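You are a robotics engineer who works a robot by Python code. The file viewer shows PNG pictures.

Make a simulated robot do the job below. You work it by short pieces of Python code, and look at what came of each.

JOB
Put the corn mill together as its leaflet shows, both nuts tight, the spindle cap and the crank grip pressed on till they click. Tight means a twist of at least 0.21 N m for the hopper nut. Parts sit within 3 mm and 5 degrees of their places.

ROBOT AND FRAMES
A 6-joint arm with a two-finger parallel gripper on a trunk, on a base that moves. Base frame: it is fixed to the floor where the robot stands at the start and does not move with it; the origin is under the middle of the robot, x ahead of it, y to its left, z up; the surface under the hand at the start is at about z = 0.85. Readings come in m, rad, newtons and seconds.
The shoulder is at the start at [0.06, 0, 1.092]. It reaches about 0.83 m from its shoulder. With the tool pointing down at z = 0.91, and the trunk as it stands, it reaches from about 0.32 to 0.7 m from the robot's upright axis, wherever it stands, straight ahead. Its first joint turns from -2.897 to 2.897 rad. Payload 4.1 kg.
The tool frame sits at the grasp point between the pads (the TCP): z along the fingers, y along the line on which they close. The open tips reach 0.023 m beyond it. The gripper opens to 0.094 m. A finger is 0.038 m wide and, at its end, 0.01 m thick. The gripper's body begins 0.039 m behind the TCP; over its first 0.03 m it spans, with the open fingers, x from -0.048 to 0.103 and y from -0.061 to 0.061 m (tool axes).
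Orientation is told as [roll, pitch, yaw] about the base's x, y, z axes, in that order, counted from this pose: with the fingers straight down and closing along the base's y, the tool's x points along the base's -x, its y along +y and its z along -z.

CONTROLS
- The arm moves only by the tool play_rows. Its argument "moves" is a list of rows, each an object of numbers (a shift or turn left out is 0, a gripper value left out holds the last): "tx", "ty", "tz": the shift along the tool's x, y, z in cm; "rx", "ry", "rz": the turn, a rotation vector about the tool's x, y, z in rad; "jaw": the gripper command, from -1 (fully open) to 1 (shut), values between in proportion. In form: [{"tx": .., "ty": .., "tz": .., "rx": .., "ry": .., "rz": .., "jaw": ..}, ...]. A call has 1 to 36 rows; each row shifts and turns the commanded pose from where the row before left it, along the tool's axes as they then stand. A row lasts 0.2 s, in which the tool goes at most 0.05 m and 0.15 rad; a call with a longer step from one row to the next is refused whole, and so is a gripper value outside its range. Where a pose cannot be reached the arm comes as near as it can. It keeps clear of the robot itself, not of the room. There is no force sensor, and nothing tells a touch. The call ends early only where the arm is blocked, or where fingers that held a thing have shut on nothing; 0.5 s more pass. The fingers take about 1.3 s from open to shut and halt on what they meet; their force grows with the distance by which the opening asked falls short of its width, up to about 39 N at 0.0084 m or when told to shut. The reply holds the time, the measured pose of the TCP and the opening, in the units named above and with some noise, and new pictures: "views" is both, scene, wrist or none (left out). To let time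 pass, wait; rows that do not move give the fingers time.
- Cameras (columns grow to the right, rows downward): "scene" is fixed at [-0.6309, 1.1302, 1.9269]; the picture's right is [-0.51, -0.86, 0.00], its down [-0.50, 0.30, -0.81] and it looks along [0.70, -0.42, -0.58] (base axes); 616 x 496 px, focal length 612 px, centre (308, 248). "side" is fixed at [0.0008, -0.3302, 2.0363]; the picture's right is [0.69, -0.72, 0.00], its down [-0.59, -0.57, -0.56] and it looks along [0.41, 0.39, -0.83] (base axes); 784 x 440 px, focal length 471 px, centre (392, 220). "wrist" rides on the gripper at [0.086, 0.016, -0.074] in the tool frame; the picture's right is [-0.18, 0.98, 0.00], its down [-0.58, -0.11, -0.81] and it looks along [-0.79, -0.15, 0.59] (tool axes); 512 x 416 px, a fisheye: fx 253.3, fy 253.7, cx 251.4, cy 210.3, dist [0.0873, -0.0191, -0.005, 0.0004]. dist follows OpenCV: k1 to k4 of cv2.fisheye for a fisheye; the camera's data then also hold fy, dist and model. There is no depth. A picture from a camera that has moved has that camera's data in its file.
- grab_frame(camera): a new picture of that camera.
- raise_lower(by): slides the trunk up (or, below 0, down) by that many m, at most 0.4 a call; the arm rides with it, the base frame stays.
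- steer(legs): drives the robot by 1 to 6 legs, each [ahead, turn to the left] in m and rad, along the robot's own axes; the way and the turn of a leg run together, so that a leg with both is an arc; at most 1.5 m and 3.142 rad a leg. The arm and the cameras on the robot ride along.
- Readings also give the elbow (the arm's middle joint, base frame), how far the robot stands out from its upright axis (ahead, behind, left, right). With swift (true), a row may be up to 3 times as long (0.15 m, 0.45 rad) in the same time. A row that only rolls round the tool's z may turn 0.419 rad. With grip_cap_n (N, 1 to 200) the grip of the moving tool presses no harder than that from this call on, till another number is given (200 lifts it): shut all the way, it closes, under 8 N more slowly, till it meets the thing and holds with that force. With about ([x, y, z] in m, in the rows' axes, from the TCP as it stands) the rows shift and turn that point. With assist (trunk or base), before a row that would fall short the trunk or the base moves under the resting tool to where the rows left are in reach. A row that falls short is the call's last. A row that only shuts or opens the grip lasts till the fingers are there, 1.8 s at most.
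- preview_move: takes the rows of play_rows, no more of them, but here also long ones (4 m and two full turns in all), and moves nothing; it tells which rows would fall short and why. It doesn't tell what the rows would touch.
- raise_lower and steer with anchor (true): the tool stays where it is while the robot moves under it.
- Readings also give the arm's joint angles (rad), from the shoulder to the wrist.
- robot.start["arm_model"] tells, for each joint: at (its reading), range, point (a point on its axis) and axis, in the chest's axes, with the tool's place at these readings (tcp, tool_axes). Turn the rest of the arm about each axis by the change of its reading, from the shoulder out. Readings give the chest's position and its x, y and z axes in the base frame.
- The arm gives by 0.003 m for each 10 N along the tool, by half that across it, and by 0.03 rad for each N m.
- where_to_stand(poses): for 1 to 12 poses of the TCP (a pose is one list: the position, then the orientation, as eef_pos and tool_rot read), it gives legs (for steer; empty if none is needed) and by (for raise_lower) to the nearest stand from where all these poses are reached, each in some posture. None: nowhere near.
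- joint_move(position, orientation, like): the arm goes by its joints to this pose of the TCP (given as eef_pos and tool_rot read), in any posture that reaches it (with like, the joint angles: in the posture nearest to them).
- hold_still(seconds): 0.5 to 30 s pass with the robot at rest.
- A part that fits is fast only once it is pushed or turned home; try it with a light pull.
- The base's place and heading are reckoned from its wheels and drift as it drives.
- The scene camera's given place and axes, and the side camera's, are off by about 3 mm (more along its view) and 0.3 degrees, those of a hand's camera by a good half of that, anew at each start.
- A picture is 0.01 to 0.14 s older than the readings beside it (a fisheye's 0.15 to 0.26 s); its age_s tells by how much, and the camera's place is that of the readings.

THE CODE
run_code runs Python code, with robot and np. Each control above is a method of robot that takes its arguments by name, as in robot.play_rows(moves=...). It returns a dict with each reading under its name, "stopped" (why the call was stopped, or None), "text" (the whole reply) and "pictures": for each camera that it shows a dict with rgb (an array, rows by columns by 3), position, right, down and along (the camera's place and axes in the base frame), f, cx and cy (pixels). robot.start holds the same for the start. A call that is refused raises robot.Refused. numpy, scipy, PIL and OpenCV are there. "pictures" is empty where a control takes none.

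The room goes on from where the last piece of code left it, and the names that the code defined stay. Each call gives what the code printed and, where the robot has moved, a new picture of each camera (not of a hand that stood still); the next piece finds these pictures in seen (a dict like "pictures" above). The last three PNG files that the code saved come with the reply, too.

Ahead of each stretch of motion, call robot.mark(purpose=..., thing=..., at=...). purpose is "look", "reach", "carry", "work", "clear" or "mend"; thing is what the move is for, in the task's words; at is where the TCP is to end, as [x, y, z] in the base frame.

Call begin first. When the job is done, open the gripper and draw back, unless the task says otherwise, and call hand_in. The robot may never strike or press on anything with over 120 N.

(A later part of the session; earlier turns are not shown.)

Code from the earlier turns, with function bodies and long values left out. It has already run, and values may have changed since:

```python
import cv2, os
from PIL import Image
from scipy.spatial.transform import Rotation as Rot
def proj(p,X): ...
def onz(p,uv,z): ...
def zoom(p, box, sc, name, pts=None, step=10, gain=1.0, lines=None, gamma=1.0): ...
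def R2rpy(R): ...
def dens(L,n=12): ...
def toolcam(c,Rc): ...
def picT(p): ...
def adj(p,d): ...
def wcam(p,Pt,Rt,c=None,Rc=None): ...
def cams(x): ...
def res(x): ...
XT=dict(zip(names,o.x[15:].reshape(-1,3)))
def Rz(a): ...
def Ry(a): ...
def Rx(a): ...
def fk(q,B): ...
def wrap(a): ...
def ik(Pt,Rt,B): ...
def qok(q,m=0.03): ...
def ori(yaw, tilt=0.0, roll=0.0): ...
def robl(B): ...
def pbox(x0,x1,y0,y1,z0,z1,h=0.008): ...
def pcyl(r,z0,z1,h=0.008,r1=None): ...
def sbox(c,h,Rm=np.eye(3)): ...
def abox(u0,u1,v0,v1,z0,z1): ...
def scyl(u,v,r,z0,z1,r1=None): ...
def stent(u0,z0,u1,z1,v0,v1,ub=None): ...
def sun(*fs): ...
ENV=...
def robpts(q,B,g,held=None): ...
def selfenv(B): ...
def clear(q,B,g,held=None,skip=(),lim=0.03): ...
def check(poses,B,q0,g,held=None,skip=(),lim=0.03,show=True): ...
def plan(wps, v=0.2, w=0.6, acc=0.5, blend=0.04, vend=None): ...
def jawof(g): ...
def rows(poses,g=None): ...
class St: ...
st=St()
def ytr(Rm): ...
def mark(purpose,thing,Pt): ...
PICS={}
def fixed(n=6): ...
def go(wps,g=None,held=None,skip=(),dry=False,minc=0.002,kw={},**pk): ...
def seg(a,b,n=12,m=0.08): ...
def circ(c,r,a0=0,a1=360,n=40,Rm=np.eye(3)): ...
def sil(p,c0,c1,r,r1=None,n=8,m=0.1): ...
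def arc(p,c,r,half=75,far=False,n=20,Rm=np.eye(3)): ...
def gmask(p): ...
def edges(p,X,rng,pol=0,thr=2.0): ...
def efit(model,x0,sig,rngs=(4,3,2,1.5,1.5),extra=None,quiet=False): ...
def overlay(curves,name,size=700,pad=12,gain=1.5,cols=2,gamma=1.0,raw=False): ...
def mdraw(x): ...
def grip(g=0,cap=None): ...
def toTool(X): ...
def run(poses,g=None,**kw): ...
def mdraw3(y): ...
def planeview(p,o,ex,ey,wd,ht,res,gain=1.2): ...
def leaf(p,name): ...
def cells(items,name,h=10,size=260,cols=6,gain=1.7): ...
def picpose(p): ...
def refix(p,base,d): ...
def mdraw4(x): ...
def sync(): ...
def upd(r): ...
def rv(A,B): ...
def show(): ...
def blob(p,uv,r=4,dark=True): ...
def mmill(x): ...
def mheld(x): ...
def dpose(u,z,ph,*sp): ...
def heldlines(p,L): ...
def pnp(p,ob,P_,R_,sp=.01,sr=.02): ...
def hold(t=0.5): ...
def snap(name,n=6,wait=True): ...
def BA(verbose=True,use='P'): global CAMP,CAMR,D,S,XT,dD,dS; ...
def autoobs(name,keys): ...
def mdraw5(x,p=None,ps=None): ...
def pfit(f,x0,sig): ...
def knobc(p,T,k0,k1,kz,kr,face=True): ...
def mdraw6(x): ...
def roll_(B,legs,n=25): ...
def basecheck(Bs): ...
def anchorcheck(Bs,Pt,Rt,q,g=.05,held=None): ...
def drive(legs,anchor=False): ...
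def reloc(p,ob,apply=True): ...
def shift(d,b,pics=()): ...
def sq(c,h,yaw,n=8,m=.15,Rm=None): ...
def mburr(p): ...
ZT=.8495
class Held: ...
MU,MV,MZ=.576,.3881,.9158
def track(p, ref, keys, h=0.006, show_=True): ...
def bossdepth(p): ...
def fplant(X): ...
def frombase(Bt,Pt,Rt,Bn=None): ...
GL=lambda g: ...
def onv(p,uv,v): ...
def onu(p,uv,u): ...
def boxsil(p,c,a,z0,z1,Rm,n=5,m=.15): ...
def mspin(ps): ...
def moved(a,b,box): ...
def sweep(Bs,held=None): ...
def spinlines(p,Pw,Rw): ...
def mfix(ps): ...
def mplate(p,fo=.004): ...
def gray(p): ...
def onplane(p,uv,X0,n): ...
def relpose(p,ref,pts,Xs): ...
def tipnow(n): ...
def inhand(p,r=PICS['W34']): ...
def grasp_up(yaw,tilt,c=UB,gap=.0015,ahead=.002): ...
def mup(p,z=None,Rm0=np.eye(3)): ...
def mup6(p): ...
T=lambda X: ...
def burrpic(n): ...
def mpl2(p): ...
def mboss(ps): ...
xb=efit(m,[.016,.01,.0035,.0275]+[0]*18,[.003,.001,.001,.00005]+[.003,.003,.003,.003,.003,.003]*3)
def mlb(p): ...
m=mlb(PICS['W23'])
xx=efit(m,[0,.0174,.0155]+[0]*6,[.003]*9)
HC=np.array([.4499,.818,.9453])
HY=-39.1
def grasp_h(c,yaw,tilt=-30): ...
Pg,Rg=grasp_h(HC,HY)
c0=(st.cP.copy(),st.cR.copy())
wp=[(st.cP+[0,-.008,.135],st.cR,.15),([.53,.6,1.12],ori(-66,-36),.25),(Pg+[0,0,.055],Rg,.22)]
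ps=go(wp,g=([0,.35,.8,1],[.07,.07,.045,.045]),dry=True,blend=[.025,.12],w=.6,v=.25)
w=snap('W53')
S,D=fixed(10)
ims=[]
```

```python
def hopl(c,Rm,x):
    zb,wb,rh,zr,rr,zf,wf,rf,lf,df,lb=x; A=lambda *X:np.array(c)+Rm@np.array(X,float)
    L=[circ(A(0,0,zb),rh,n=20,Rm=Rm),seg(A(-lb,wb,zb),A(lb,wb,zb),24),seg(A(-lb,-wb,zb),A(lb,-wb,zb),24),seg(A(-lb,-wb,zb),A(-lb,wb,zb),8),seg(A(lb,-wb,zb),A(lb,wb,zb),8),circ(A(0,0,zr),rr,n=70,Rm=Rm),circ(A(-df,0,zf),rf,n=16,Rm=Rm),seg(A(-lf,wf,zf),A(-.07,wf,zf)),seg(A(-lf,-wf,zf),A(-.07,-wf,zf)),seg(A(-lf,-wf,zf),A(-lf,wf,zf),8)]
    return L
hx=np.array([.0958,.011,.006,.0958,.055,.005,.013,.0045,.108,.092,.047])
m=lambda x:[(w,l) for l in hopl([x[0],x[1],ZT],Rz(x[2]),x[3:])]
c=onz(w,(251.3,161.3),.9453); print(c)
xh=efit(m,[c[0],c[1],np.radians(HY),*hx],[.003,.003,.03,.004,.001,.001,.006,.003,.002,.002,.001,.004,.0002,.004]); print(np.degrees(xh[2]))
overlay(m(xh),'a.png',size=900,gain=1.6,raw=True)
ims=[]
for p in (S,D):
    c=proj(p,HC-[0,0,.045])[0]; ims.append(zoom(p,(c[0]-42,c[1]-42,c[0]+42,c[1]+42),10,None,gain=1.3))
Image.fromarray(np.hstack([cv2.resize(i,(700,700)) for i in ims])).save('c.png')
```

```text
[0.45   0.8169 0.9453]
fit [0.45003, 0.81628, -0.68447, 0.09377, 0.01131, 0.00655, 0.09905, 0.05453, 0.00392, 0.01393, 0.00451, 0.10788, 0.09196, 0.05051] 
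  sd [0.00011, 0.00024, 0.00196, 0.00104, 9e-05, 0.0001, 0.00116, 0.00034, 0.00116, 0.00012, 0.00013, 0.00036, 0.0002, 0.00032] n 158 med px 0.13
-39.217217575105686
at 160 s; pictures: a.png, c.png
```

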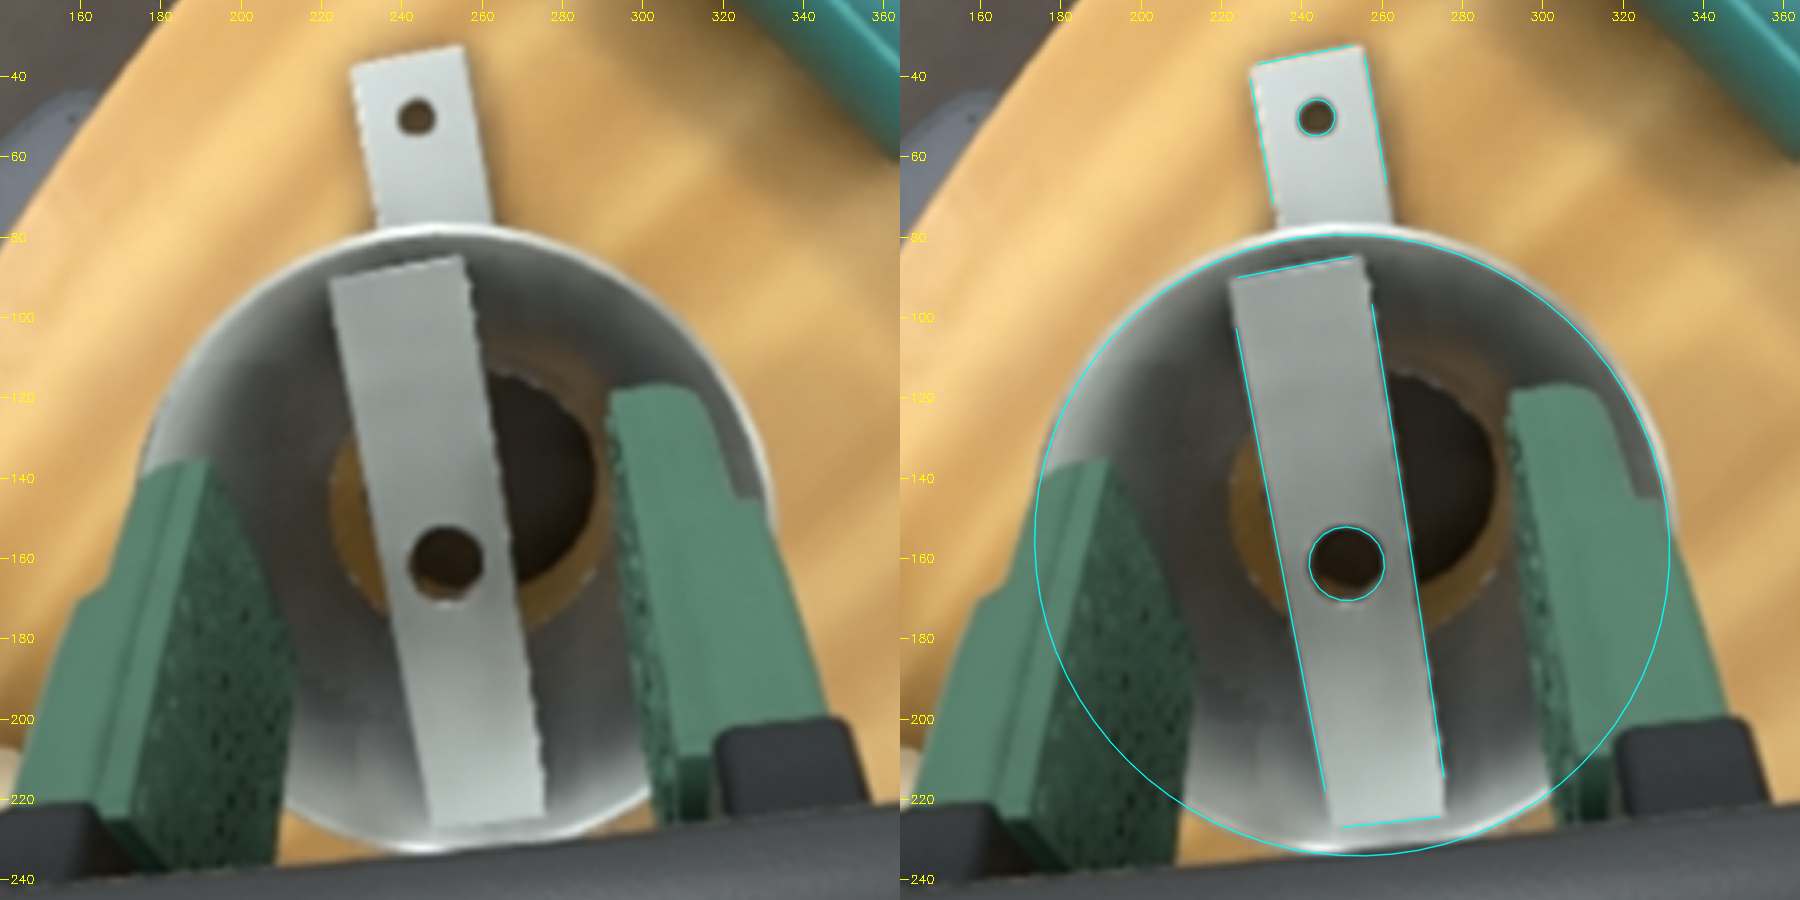

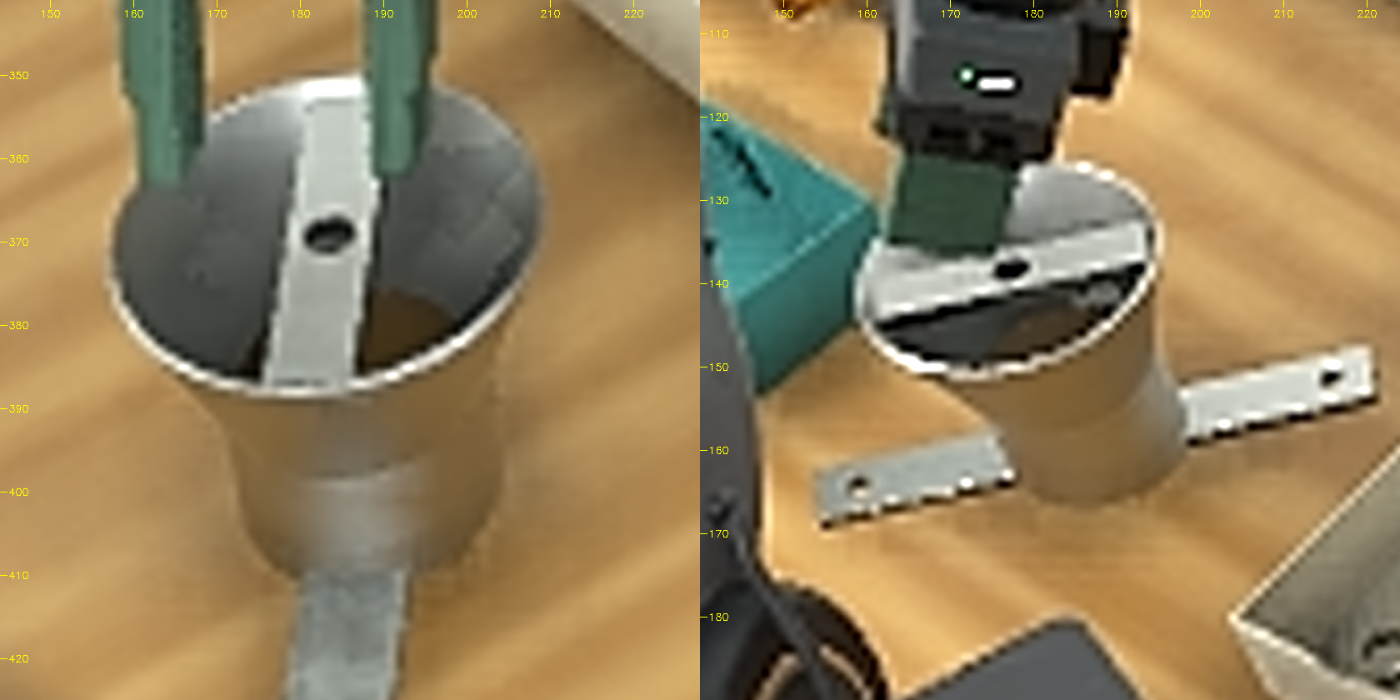

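```python
HC=np.array([xh[0],xh[1],ZT+.0945]); HY=np.degrees(xh[2]); Pg,Rg=grasp_h(HC,HY+.3)
mark('reach','hopper',Pg)
go([(Pg+[-.0015,-.002,.02],Rg,.1),(Pg+[-.0015,-.002,-.001],Rg,.06)],g=.04,blend=.01,skip=('hopper',))
print(toTool(HC))
assert abs(toTool(HC)[1])<.003
grip(0); w=snap('W54'); show()
w0=PICS['W53']
def m(x):
    L=hopl([x[0],x[1],ZT],Rz(x[2]),x[3:14]); M=hopl([x[14],x[15],ZT+x[17]],Rz(x[16]),x[3:14])
    return [(w0,l) for l in L]+[(w,l) for l in M]
xh2=efit(m,[*xh,*xh[:3],0],[.003,.003,.03,.004,.001,.001,.006,.003,.002,.002,.001,.004,.0002,.004,.003,.003,.02,.001][:14]+[.003,.003,.02,.001]); print(np.degrees(xh2[[2,16]]))
overlay(m(xh2),'a.png',size=900,gain=1.6)
```

```text
n 6 qend [0.73 0.67 0.   1.96 0.68 0.84 0.67] max dq 0.04 min|q6| 0.84 min q4 1.96
[]
t 161.8 stopped None P [0.4514 0.8172 0.9528] ytr [-39.41 -29.9    0.18] g 0.0398 q [0.726 0.667 0.    1.946 0.682 0.845 0.688] B [0.1389 0.4859 1.2695 1.155 ]
  pic-cmd mm [2.6 3.2 3.1] mrad [  1.   -3.1 -10.1]  pic-read mm [-0.8 -0.8  0.7] [-0.5 -3.6  0.6]
[-0.004  -0.0016  0.0079]
t 162.5 stopped None P [0.4514 0.8172 0.9527] ytr [-39.44 -29.9    0.13] g 0.0219 q [0.726 0.667 0.    1.946 0.682 0.845 0.688] B [0.139  0.4861 1.2695 1.155 ]
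  pic-cmd mm [2.6 3.2 3. ] mrad [  0.4  -2.7 -10.2]  pic-read mm [-0.8 -0.8  0.9] [ 0.2 -4.3 -0.5]
t 163.0 stopped None P [0.4514 0.8171 0.9526] ytr [-39.45 -29.9    0.14] g 0.0219 q [0.726 0.667 0.    1.946 0.682 0.845 0.688] B [0.139  0.4861 1.2695 1.1549]
  pic-cmd mm [2.5 3.1 2.9] mrad [  0.5  -2.6 -10.6]  pic-read mm [-0.9 -0.8  0.8] [ 0.3 -4.3 -0.8]
fit [0.44998, 0.81647, -0.68301, 0.09471, 0.01123, 0.00657, 0.0993, 0.05438, 0.00306, 0.01395, 0.00453, 0.10797, 0.09193, 0.05026, 0.45043, 0.81733, -0.68587, 0.00091] 
  sd [9e-05, 0.00018, 0.00144, 0.00075, 7e-05, 7e-05, 0.00079, 0.00025, 0.00079, 8e-05, 8e-05, 0.00029, 0.0002, 0.00023, 9e-05, 0.00018, 0.0016, 0.00033] n 276 med px 0.13
[-39.1339 -39.2975]
at 163 s; pictures: scene, wrist, side, a.png
```

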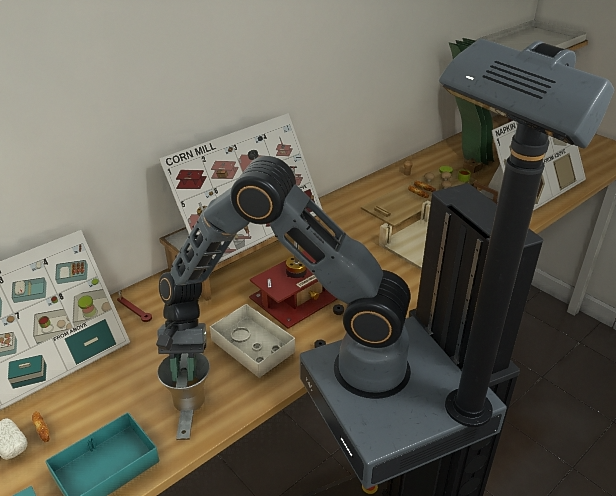

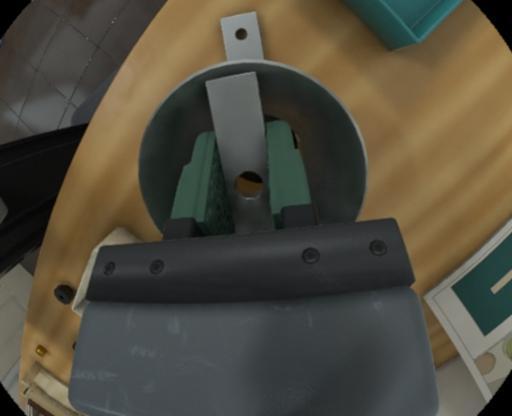

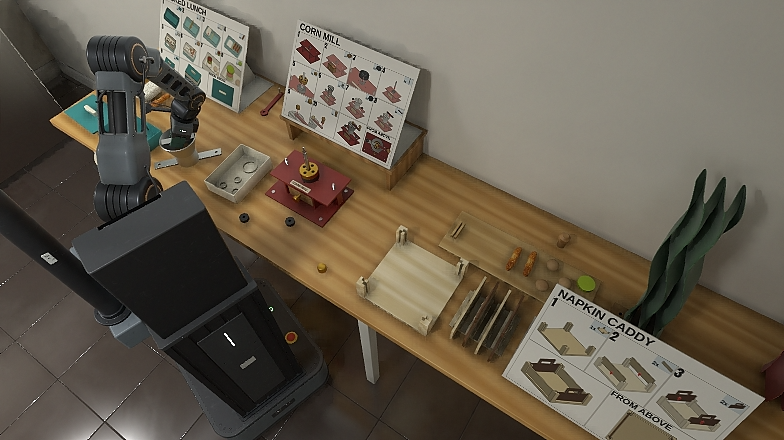

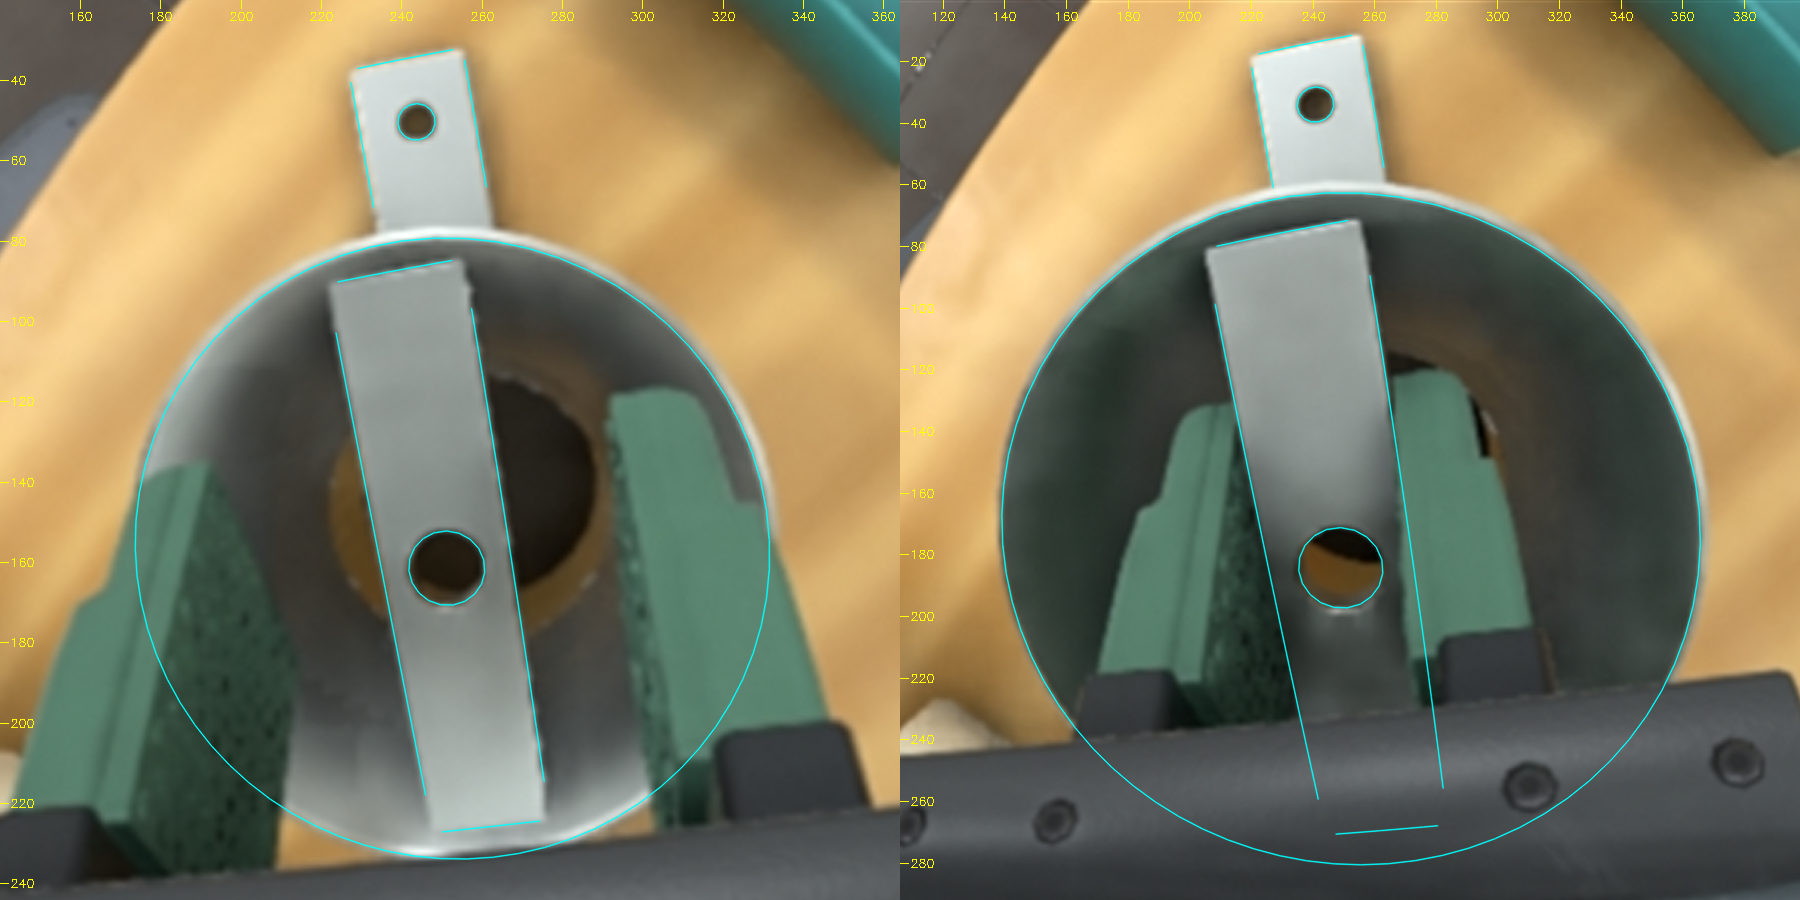

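```python
hx=xh2[3:14]
hpts=np.vstack([pcyl(.035,0,.04)[:0],np.vstack([circ([0,0,z],r,n=36) for z,r in((0,.035),(.02,.035),(.04,.035),(.06,.042),(.08,.05),(.1,.057))]),pbox(-.108,-.035,-.014,.014,0,.004),pbox(.035,.108,-.014,.014,0,.004)])
H=Held([xh2[14],xh2[15],ZT+xh2[17]],Rz(xh2[16]),hpts); ENV.pop('hopper')
SY=np.degrees(np.arctan2(*(XT['studR']-XT['studL'])[[1,0]])); print(SY)
mark('carry','hopper',H.at([MU,MV,MZ],SY)[0])
wp=[(st.cP+[0,0,.09],st.cR,.15),H.at([.52,.62,1.075],-65,.22),H.at([MU,MV,1.085],SY,.22),H.at([MU,MV,.963],SY,.1)]
go(wp,held=H.pts,skip=('table',),blend=[.04,.1,.025],v=.22,acc=.4)
w=snap('W55'); show(); H.now()
zoom(w,(170,0,330,210),5,'a.png',gain=1.6)
```

```text
-90.23716310961198
n 24 qend [1.8  0.57 0.   1.67 0.48 1.22 0.81] max dq 0.1 min|q6| 0.84 min q4 1.56
[(('fing', 'spindle'), (0.0045, 23)), (('held', 'boss'), (0.0149, 23)), (('held', 'studs'), (0.022, 23)), (('held', 'spindle'), (0.029, 23))]
t 168.1 stopped None P [0.575  0.3896 1.0675] ytr [-90.95 -30.04   0.14] g 0.0219 q [1.794 0.555 0.    1.684 0.485 1.218 0.815] B [0.1392 0.486  1.2695 1.155 ]
  pic-cmd mm [-1.4  2.4  2.2] mrad [ 2.4 -0.  -9.7]  pic-read mm [-0.8  0.   1.4] [-1.7 -1.2 -1.6]
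t 168.6 stopped None P [0.5753 0.3897 1.0671] ytr [-90.95 -30.04   0.13] g 0.0219 q [1.794 0.557 0.    1.684 0.485 1.216 0.815] B [0.1392 0.486  1.2695 1.1549]
  pic-cmd mm [-1.1  2.5  1.8] mrad [ 2.4  0.1 -9.6]  pic-read mm [-0.7  0.1  1.4] [-1.8 -1.1 -1.5]
part at [0.5749 0.3908 0.9648] rot xyz deg [ -0.01   0.13 -90.79] lean mrad [ 0.1 -2.4]
at 169 s; pictures: scene, wrist, side, a.png
```

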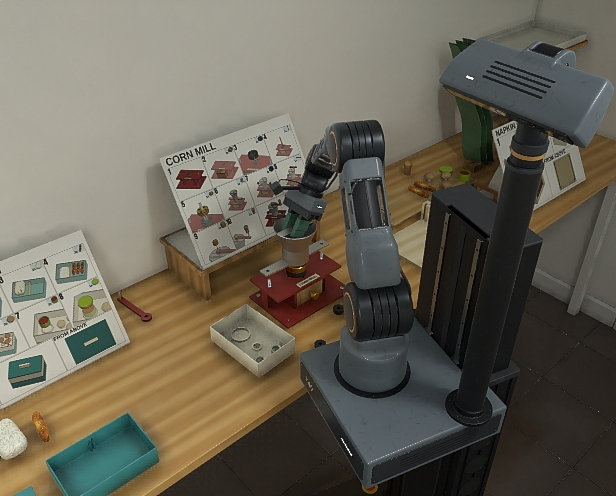

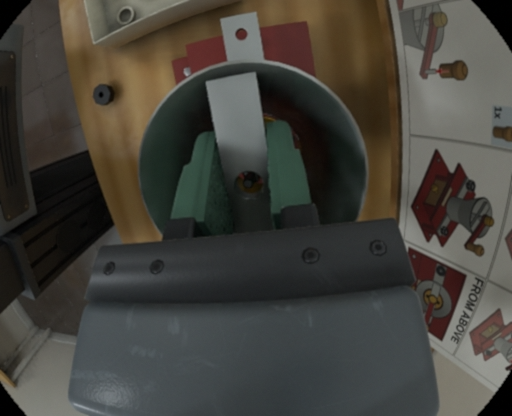

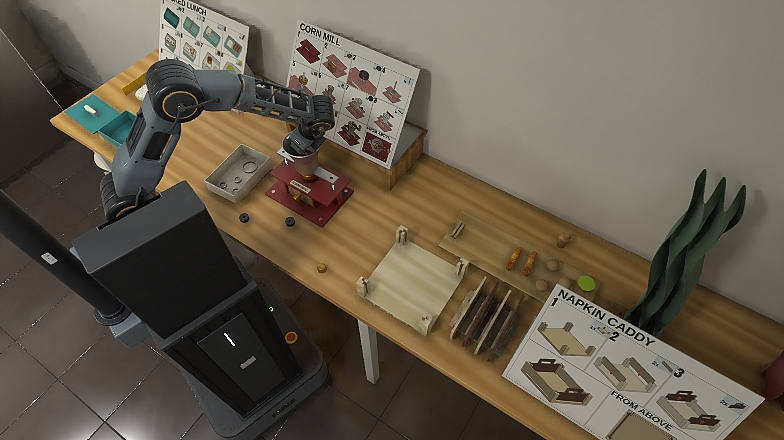

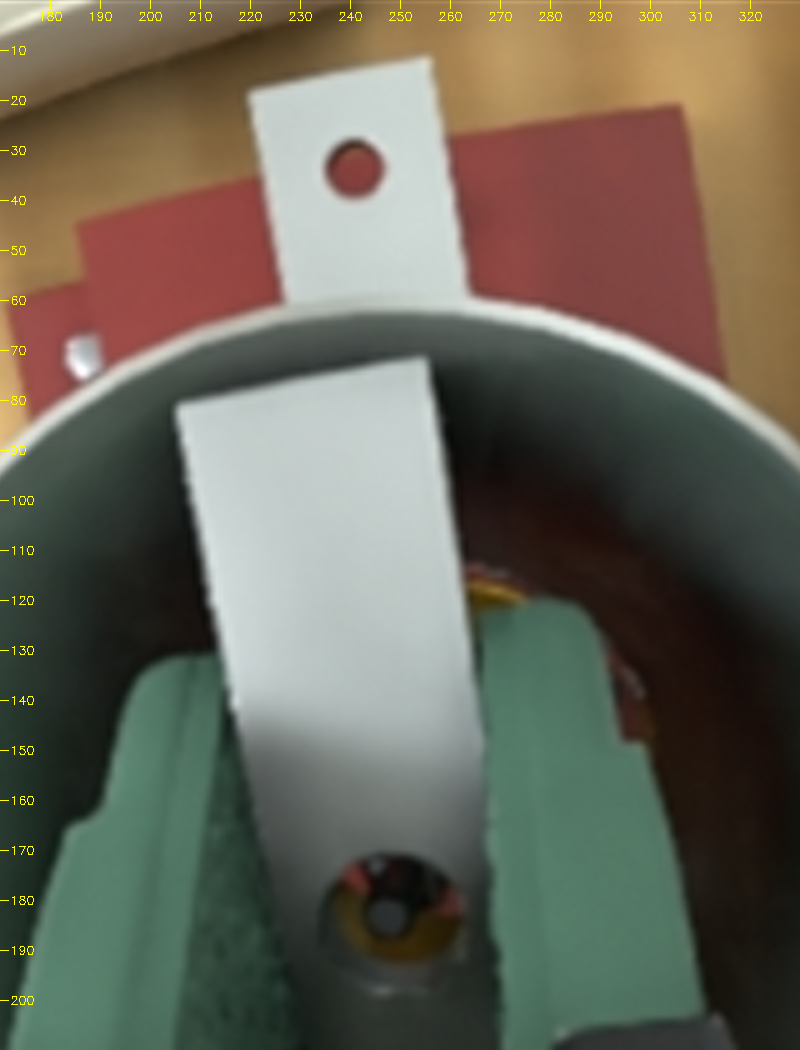

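```python
def dcam(p,d):
    q=wcam(p,p['P']+d[:3],Rot.from_rotvec(d[3:6]).as_matrix()@p['R']); q['mask']=gmask(p); return q
ks=['W48','W50','W51','W52']; pinuv={'W48':(255.7,177.0),'W50':(248.9,179.4),'W51':(199.8,188.7),'W52':(165.0,196.3)}
def m(x):
    a,b,su,sv,sz,sr,pu,pv,pz=x[:9]; c=[]
    for i,k in enumerate(ks):
        q=dcam(PICS[k],x[9+6*i:15+6*i])
        L=[seg(T((-b,a,0)),T((-.015,a,0)),15),seg(T((.015,a,0)),T((b,a,0)),15),seg(T((b,a,0)),T((b,.06,0)),15),seg(T((-b,a,0)),T((-b,.05,0)),15),circ(T((su,sv,sz)),sr,n=12)]+sil(q,T((su,sv,0)),T((su,sv,sz-.001)),.004)+[arc(q,T((su,sv,0)),.004,60,n=6)]
        c+=[(q,l) for l in L]
    return c
ex=lambda x:np.concatenate([(proj(dcam(PICS[k],x[9+6*i:15+6*i]),T(x[6:9]))[0]-pinuv[k])/.3 for i,k in enumerate(ks)])
xm=efit(m,[.110,.06,0,.092,.0232,.003,0,0,.1312]+[0,-.003,0,0,0,0]*4,[.002,.001,.001,.001,.002,.0005,.0002,.0002,.002]+[.001,.001,.001,.002,.002,.005]*4,extra=ex)
overlay([c for c in m(xm) if len(c[1])!=15],'a.png',size=450,cols=4,gain=1.2)
```

```text
fit [0.11145, 0.05967, -5e-05, 0.09187, 0.02433, 0.00306, 7e-05, -1e-05, 0.1316, -0.00075, -0.00335, -2e-05, 0.00175, -0.00076, 0.00036, -0.0002, -0.00255, -0.00051, 0.00031, 0.00011, 0.00425, -0.00063, -0.0033, 0.00032, 0.00039, -0.00115, 0.00261, 0.00012, -0.00262, -3e-05, -0.00298, -0.00086, 0.00607] 
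  sd [0.00038, 0.00015, 8e-05, 0.00034, 0.00028, 6e-05, 0.00019, 0.00019, 0.00086, 0.00027, 0.00031, 0.00074, 0.002, 0.00154, 0.00208, 0.00021, 0.00023, 0.0007, 0.00157, 0.00136, 0.00191, 0.0002, 0.00021, 0.00051, 0.0015, 0.00145, 0.00163, 0.00025, 0.00023, 0.00048, 0.00173, 0.00166, 0.00192] n 370 med px 0.12
at 169 s; pictures: a.png
```

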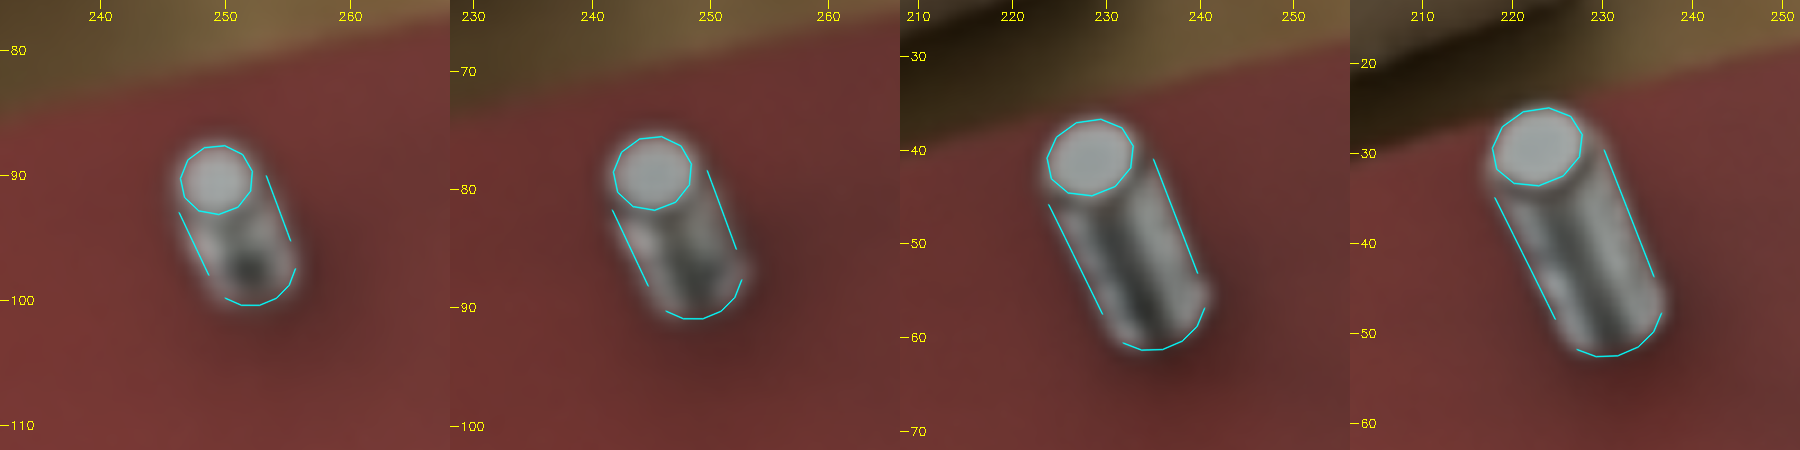

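```python
PA,PB_,PINZ,STZ=xm[0],xm[1],MZ+xm[8],MZ+xm[4]
def hoploc(w,pin,stud=None):
    # in-hand pose of the hopper, then the camera against the mill
    Pw=w['P']+w['R']@H.p; Rw=w['R']@H.R
    mh=lambda x:[(w,l) for l in hopl(Pw+Rw@[0,0,.094]+x[:3]-Rot.from_rotvec(x[3:]).as_matrix()@Rw@[0,0,.094],Rot.from_rotvec(x[3:]).as_matrix()@Rw,hx)]
    y=efit(mh,[0]*6,[.001,.001,.001,.01,.01,.01],quiet=True); print('in-hand change',np.round(y*1000,2))
    a,b=PA,PB_
    m=lambda d:[(dcam(w,d),l) for l in [seg(T((-b,a,0)),T((-.028,a,0)),15),seg(T((.018,a,0)),T((b,a,0)),15),seg(T((b,a,0)),T((b,.06,0)),15),seg(T((-b,a,0)),T((-b,.1,0)),5)]]
    ex=lambda d:np.r_[(proj(dcam(w,d),[MU,MV,PINZ])[0]-pin)/.3,[] if stud is None else (proj(dcam(w,d),T((0,.0919,STZ-MZ)))[0]-stud)/.2]
    d=efit(m,[0]*6,[.003,.003,.0015,.002,.002,.006],extra=ex,quiet=True); print('true-pic',np.round(d*1000,2),np.round(ex(d),1))
    q=dcam(w,d); Pw=q['P']+q['R']@H.p; Rw=q['R']@H.R
    e=[Pw+Rw@l-T(t) for l,t in(((0,0,.094),(0,0,0)),((-.092,0,0),(0,.092,0)),((.092,0,0),(0,-.092,0)))]
    print('bridge hole',np.round(e[0][:2]*1000,2),'L foot',np.round(e[1]*1000,2),'R foot',np.round(e[2]*1000,2)); return Pw,Rw
Pw,Rw=hoploc(w,(247.5,183.3))
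```

```text
in-hand change [-0.    0.   -0.21 -0.61 -3.52  2.25]
true-pic [ 3.5   0.24 -1.2  -1.03 13.86  6.85] [ 0.5 -0.6]
bridge hole [2.31 2.73] L foot [ 1.4   2.84 47.95] R foot [ 0.6   2.85 47.73]
at 169 s; pictures: none, as the robot has not moved
```

```python
a,b=PA,PB_
m=lambda d:[(dcam(w,d),l) for l in [seg(T((-b,a,0)),T((-.028,a,0)),15),seg(T((.018,a,0)),T((b,a,0)),15),seg(T((b,a,0)),T((b,.06,0)),15),seg(T((-b,a,0)),T((-b,.1,0)),5)]]
d=efit(m,[0]*6,[.003,.003,.0015,.001,.001,.004]); q=dcam(w,d); print(onz(q,(247.5,183.3),PINZ),onz(w,(247.5,183.3),PINZ))
a_=zoom(w,(225,160,275,210),14,None,gain=3.5); b_=zoom(w,(225,160,275,210),14,None,gain=3.5,lines=[proj(q,circ([MU,MV,PINZ],.002)),proj(q,circ([MU,MV,1.0285],.0055))])
Image.fromarray(np.hstack([a_,b_])).save('a.png')
zoom(w,(170,0,330,90),8,'b.png',gain=1.6,lines=[proj(q,l[1]) for l in m(d)])
```

```text
fit [0.00067, -0.00027, -0.00017, -1e-05, -4e-05, 0.00137] 
  sd [0.00028, 0.00024, 0.00056, 0.001, 0.001, 0.00196] n 50 med px 0.12
[0.5732 0.3872 1.0474] [0.5725 0.3875 1.0474]
at 169 s; pictures: a.png, b.png
```

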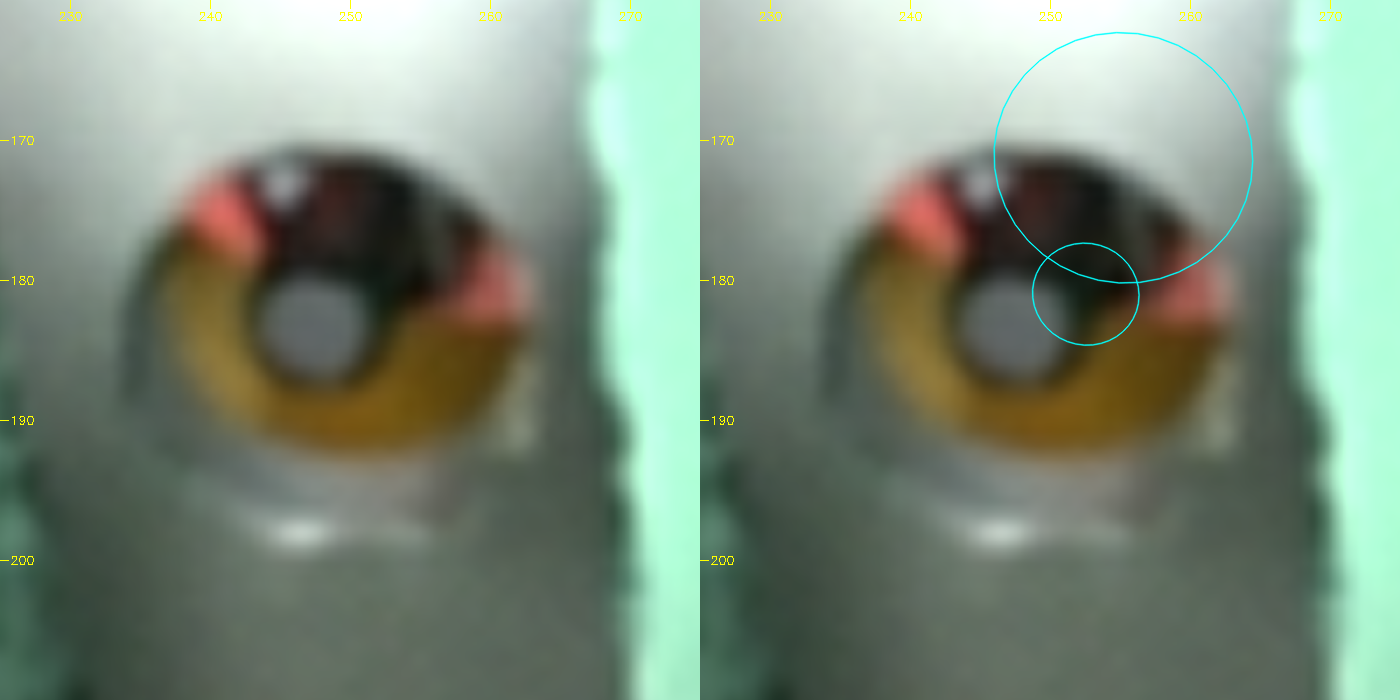

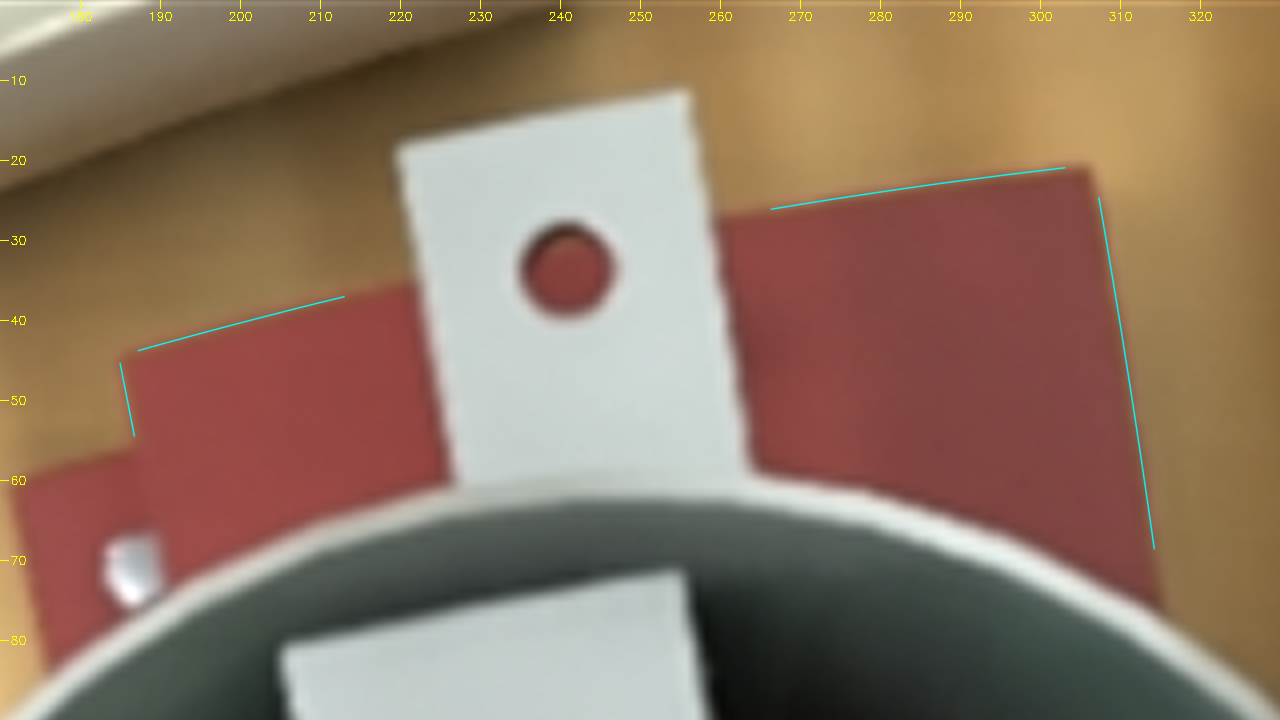

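```python
def nudge(dP,dyaw=0.,about=None):
    c=st.cP+st.cR@H.p if about is None else about; Rd=Rz(np.radians(dyaw)); return c+Rd@(st.cP-c)+np.array(dP),Rd@st.cR
go([nudge([-.001,-.0018,-.006],.55)+(.02,),nudge([-.001,-.0018,-.0195],.55)+(.02,)],blend=.003,skip=('spindle',))
w=snap('W56'); show(); H.now()
def hoploc(w):
    a,b=PA,PB_; Pw=w['P']+w['R']@H.p; Rw=w['R']@H.R
    mh=lambda x:[(w,l) for l in hopl(Pw+Rw@[0,0,.094]+x[:3]-Rot.from_rotvec(x[3:]).as_matrix()@Rw@[0,0,.094],Rot.from_rotvec(x[3:]).as_matrix()@Rw,hx)]
    y=efit(mh,[0]*6,[.001,.001,.001,.01,.01,.01],quiet=True); print('in-hand change',np.round(y*1000,2))
    m=lambda d:[(dcam(w,d),l) for l in [seg(T((-b,a,0)),T((-.024,a,0)),15),seg(T((.018,a,0)),T((b,a,0)),15),seg(T((b,a,0)),T((b,.05,0)),15),seg(T((-b,a,0)),T((-b,.1,0)),5)]]
    d=efit(m,[0]*6,[.003,.003,.0015,.001,.001,.004],quiet=True); print('true-pic',np.round(d*1000,2))
    q=dcam(w,d); Pw=q['P']+q['R']@H.p; Rw=q['R']@H.R
    e=[Pw+Rw@l-T(t) for l,t in(((0,0,.094),(0,0,0)),((-.092,0,0),(0,.092,0)),((.092,0,0),(0,-.092,0)))]
    print('bridge hole',np.round(e[0][:2]*1000,2),'L foot',np.round(e[1]*1000,2),'R foot',np.round(e[2]*1000,2))
    Ls=[proj(q,circ([MU,MV,PINZ],.002)),proj(q,circ(T((0,.092,STZ-MZ)),.003))]
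    Image.fromarray(np.hstack([zoom(w,(220,160,275,215),10,None,gain=3.,lines=Ls),zoom(w,(215,8,270,63),10,None,gain=1.3,lines=Ls),zoom(w,(215,8,270,63),10,None,gain=1.3)])).save('a.png'); return q
q=hoploc(w)
```

```text
n 7 qend [1.8  0.6  0.   1.68 0.48 1.19 0.78] max dq 0.01 min|q6| 1.19 min q4 1.67
[]
t 170.0 stopped None P [0.5769 0.3866 1.0472] ytr [-90.41 -30.05   0.22] g 0.0219 q [1.798 0.597 0.    1.684 0.489 1.185 0.787] B [0.1393 0.4858 1.2695 1.1549]
  pic-cmd mm [1.5 1.2 1.5] mrad [  2.6  -1.3 -10.5]  pic-read mm [ 1.  -1.1  0.6] [-1.5 -2.5 -3.8]
t 170.5 stopped None P [0.5769 0.3866 1.0474] ytr [-90.4  -30.03   0.24] g 0.0219 q [1.798 0.597 0.    1.684 0.489 1.185 0.787] B [0.1392 0.486  1.2695 1.1549]
  pic-cmd mm [1.4 1.1 1.7] mrad [  2.2  -1.5 -10.5]  pic-read mm [ 0.9 -1.1  0.5] [-1.9 -2.7 -3.8]
part at [0.5766 0.3877 0.9452] rot xyz deg [  0.09   0.13 -90.29] lean mrad [-1.5 -2.2]
in-hand change [ 0.02 -0.08 -0.04 -1.05 -2.45  0.84]
true-pic [-0.96  0.28  0.17  0.01  0.01  0.96]
bridge hole [-0.52 -0.35] L foot [-0.24 -0.14 29.78] R foot [-0.51 -0.14 29.36]
at 171 s; pictures: scene, wrist, side, a.png
```

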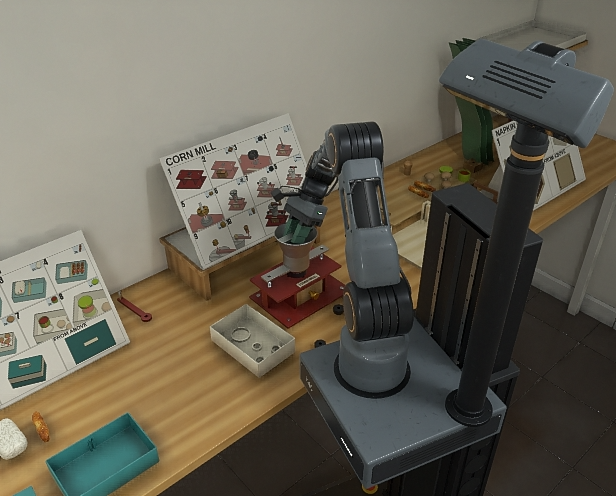

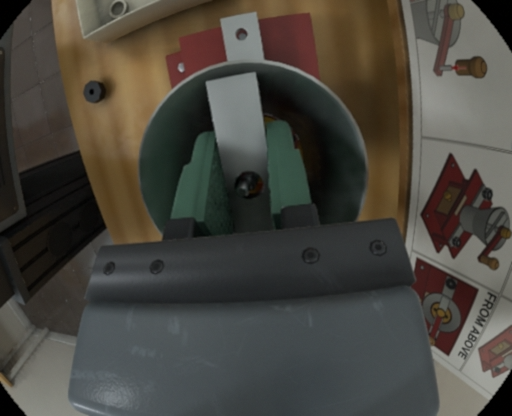

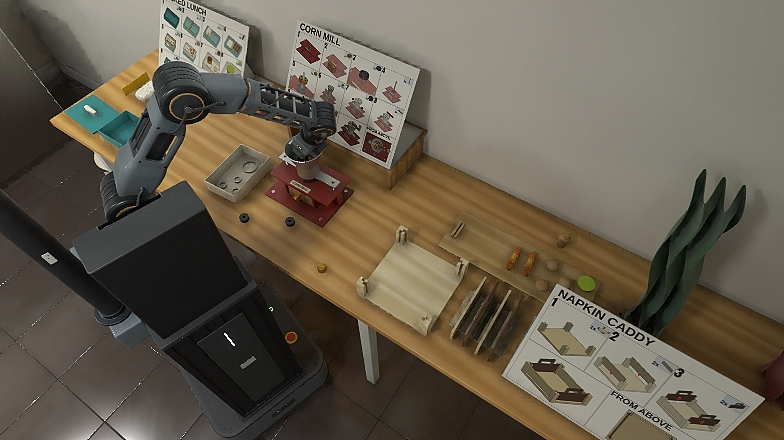

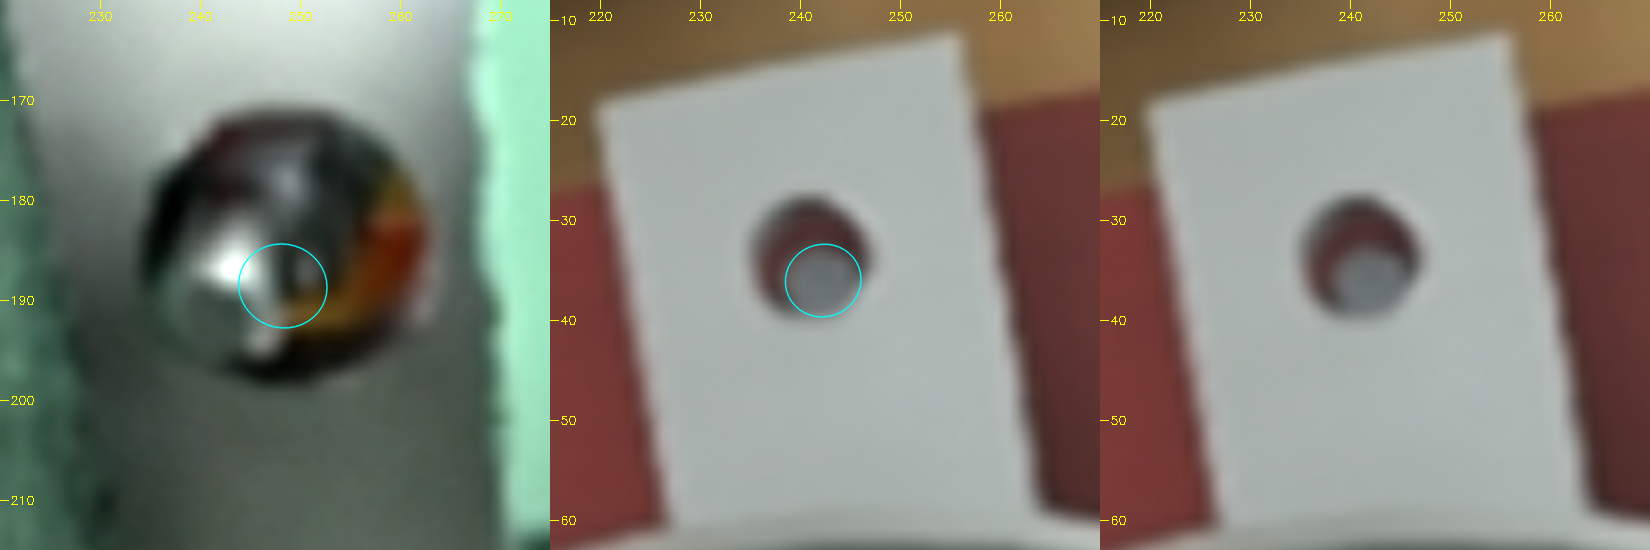

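```python
def nudge(dP,dyaw=0.,about=None,rv_=(0,0,0)):
    c=st.cP+st.cR@H.p if about is None else about; Rd=Rz(np.radians(dyaw))@Rot.from_rotvec(rv_).as_matrix(); return c+Rd@(st.cP-c)+np.array(dP),Rd@st.cR
go([nudge([.0003,0,0],rv_=(0,-.025,0))+(.02,),nudge([.0003,0,-.003],rv_=(0,-.025,0))+(.01,)],blend=.001,skip=('spindle',))
w=snap('W57'); show(); H.now(); q=hoploc(w)
```

```text
n 5 qend [1.81 0.59 0.   1.71 0.5  1.16 0.75] max dq 0.01 min|q6| 1.16 min q4 1.68
[]
t 171.6 stopped None P [0.5735 0.3867 1.0438] ytr [-89.69 -29.86   1.65] g 0.0219 q [1.803 0.59  0.    1.709 0.504 1.157 0.754] B [0.1393 0.4859 1.2695 1.1549]
  pic-cmd mm [0.3 1.3 1.1] mrad [ -0.5   2.1 -10.4]  pic-read mm [-0.6 -0.9  1.4] [-0.8 -1.6 -1.7]
t 172.1 stopped None P [0.5734 0.3866 1.044 ] ytr [-89.7  -29.86   1.66] g 0.0219 q [1.803 0.59  0.    1.709 0.504 1.159 0.754] B [0.1392 0.486  1.2695 1.1549]
  pic-cmd mm [0.2 1.2 1.3] mrad [ -0.6   2.  -10.6]  pic-read mm [-0.6 -0.9  1.3] [-0.9 -1.6 -2. ]
part at [0.5753 0.3874 0.9418] rot xyz deg [  1.32  -0.04 -90.3 ] lean mrad [-23.    0.8]
in-hand change [ 0.02 -0.1   0.07 -1.63 -2.31  0.36]
true-pic [-0.04  0.38  0.11  0.02 -0.04  1.97]
bridge hole [-2.87 -0.22] L foot [-0.65 -0.29 26.06] R foot [-0.76 -0.29 26.19]
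at 172 s; pictures: scene, wrist, side, a.png
```

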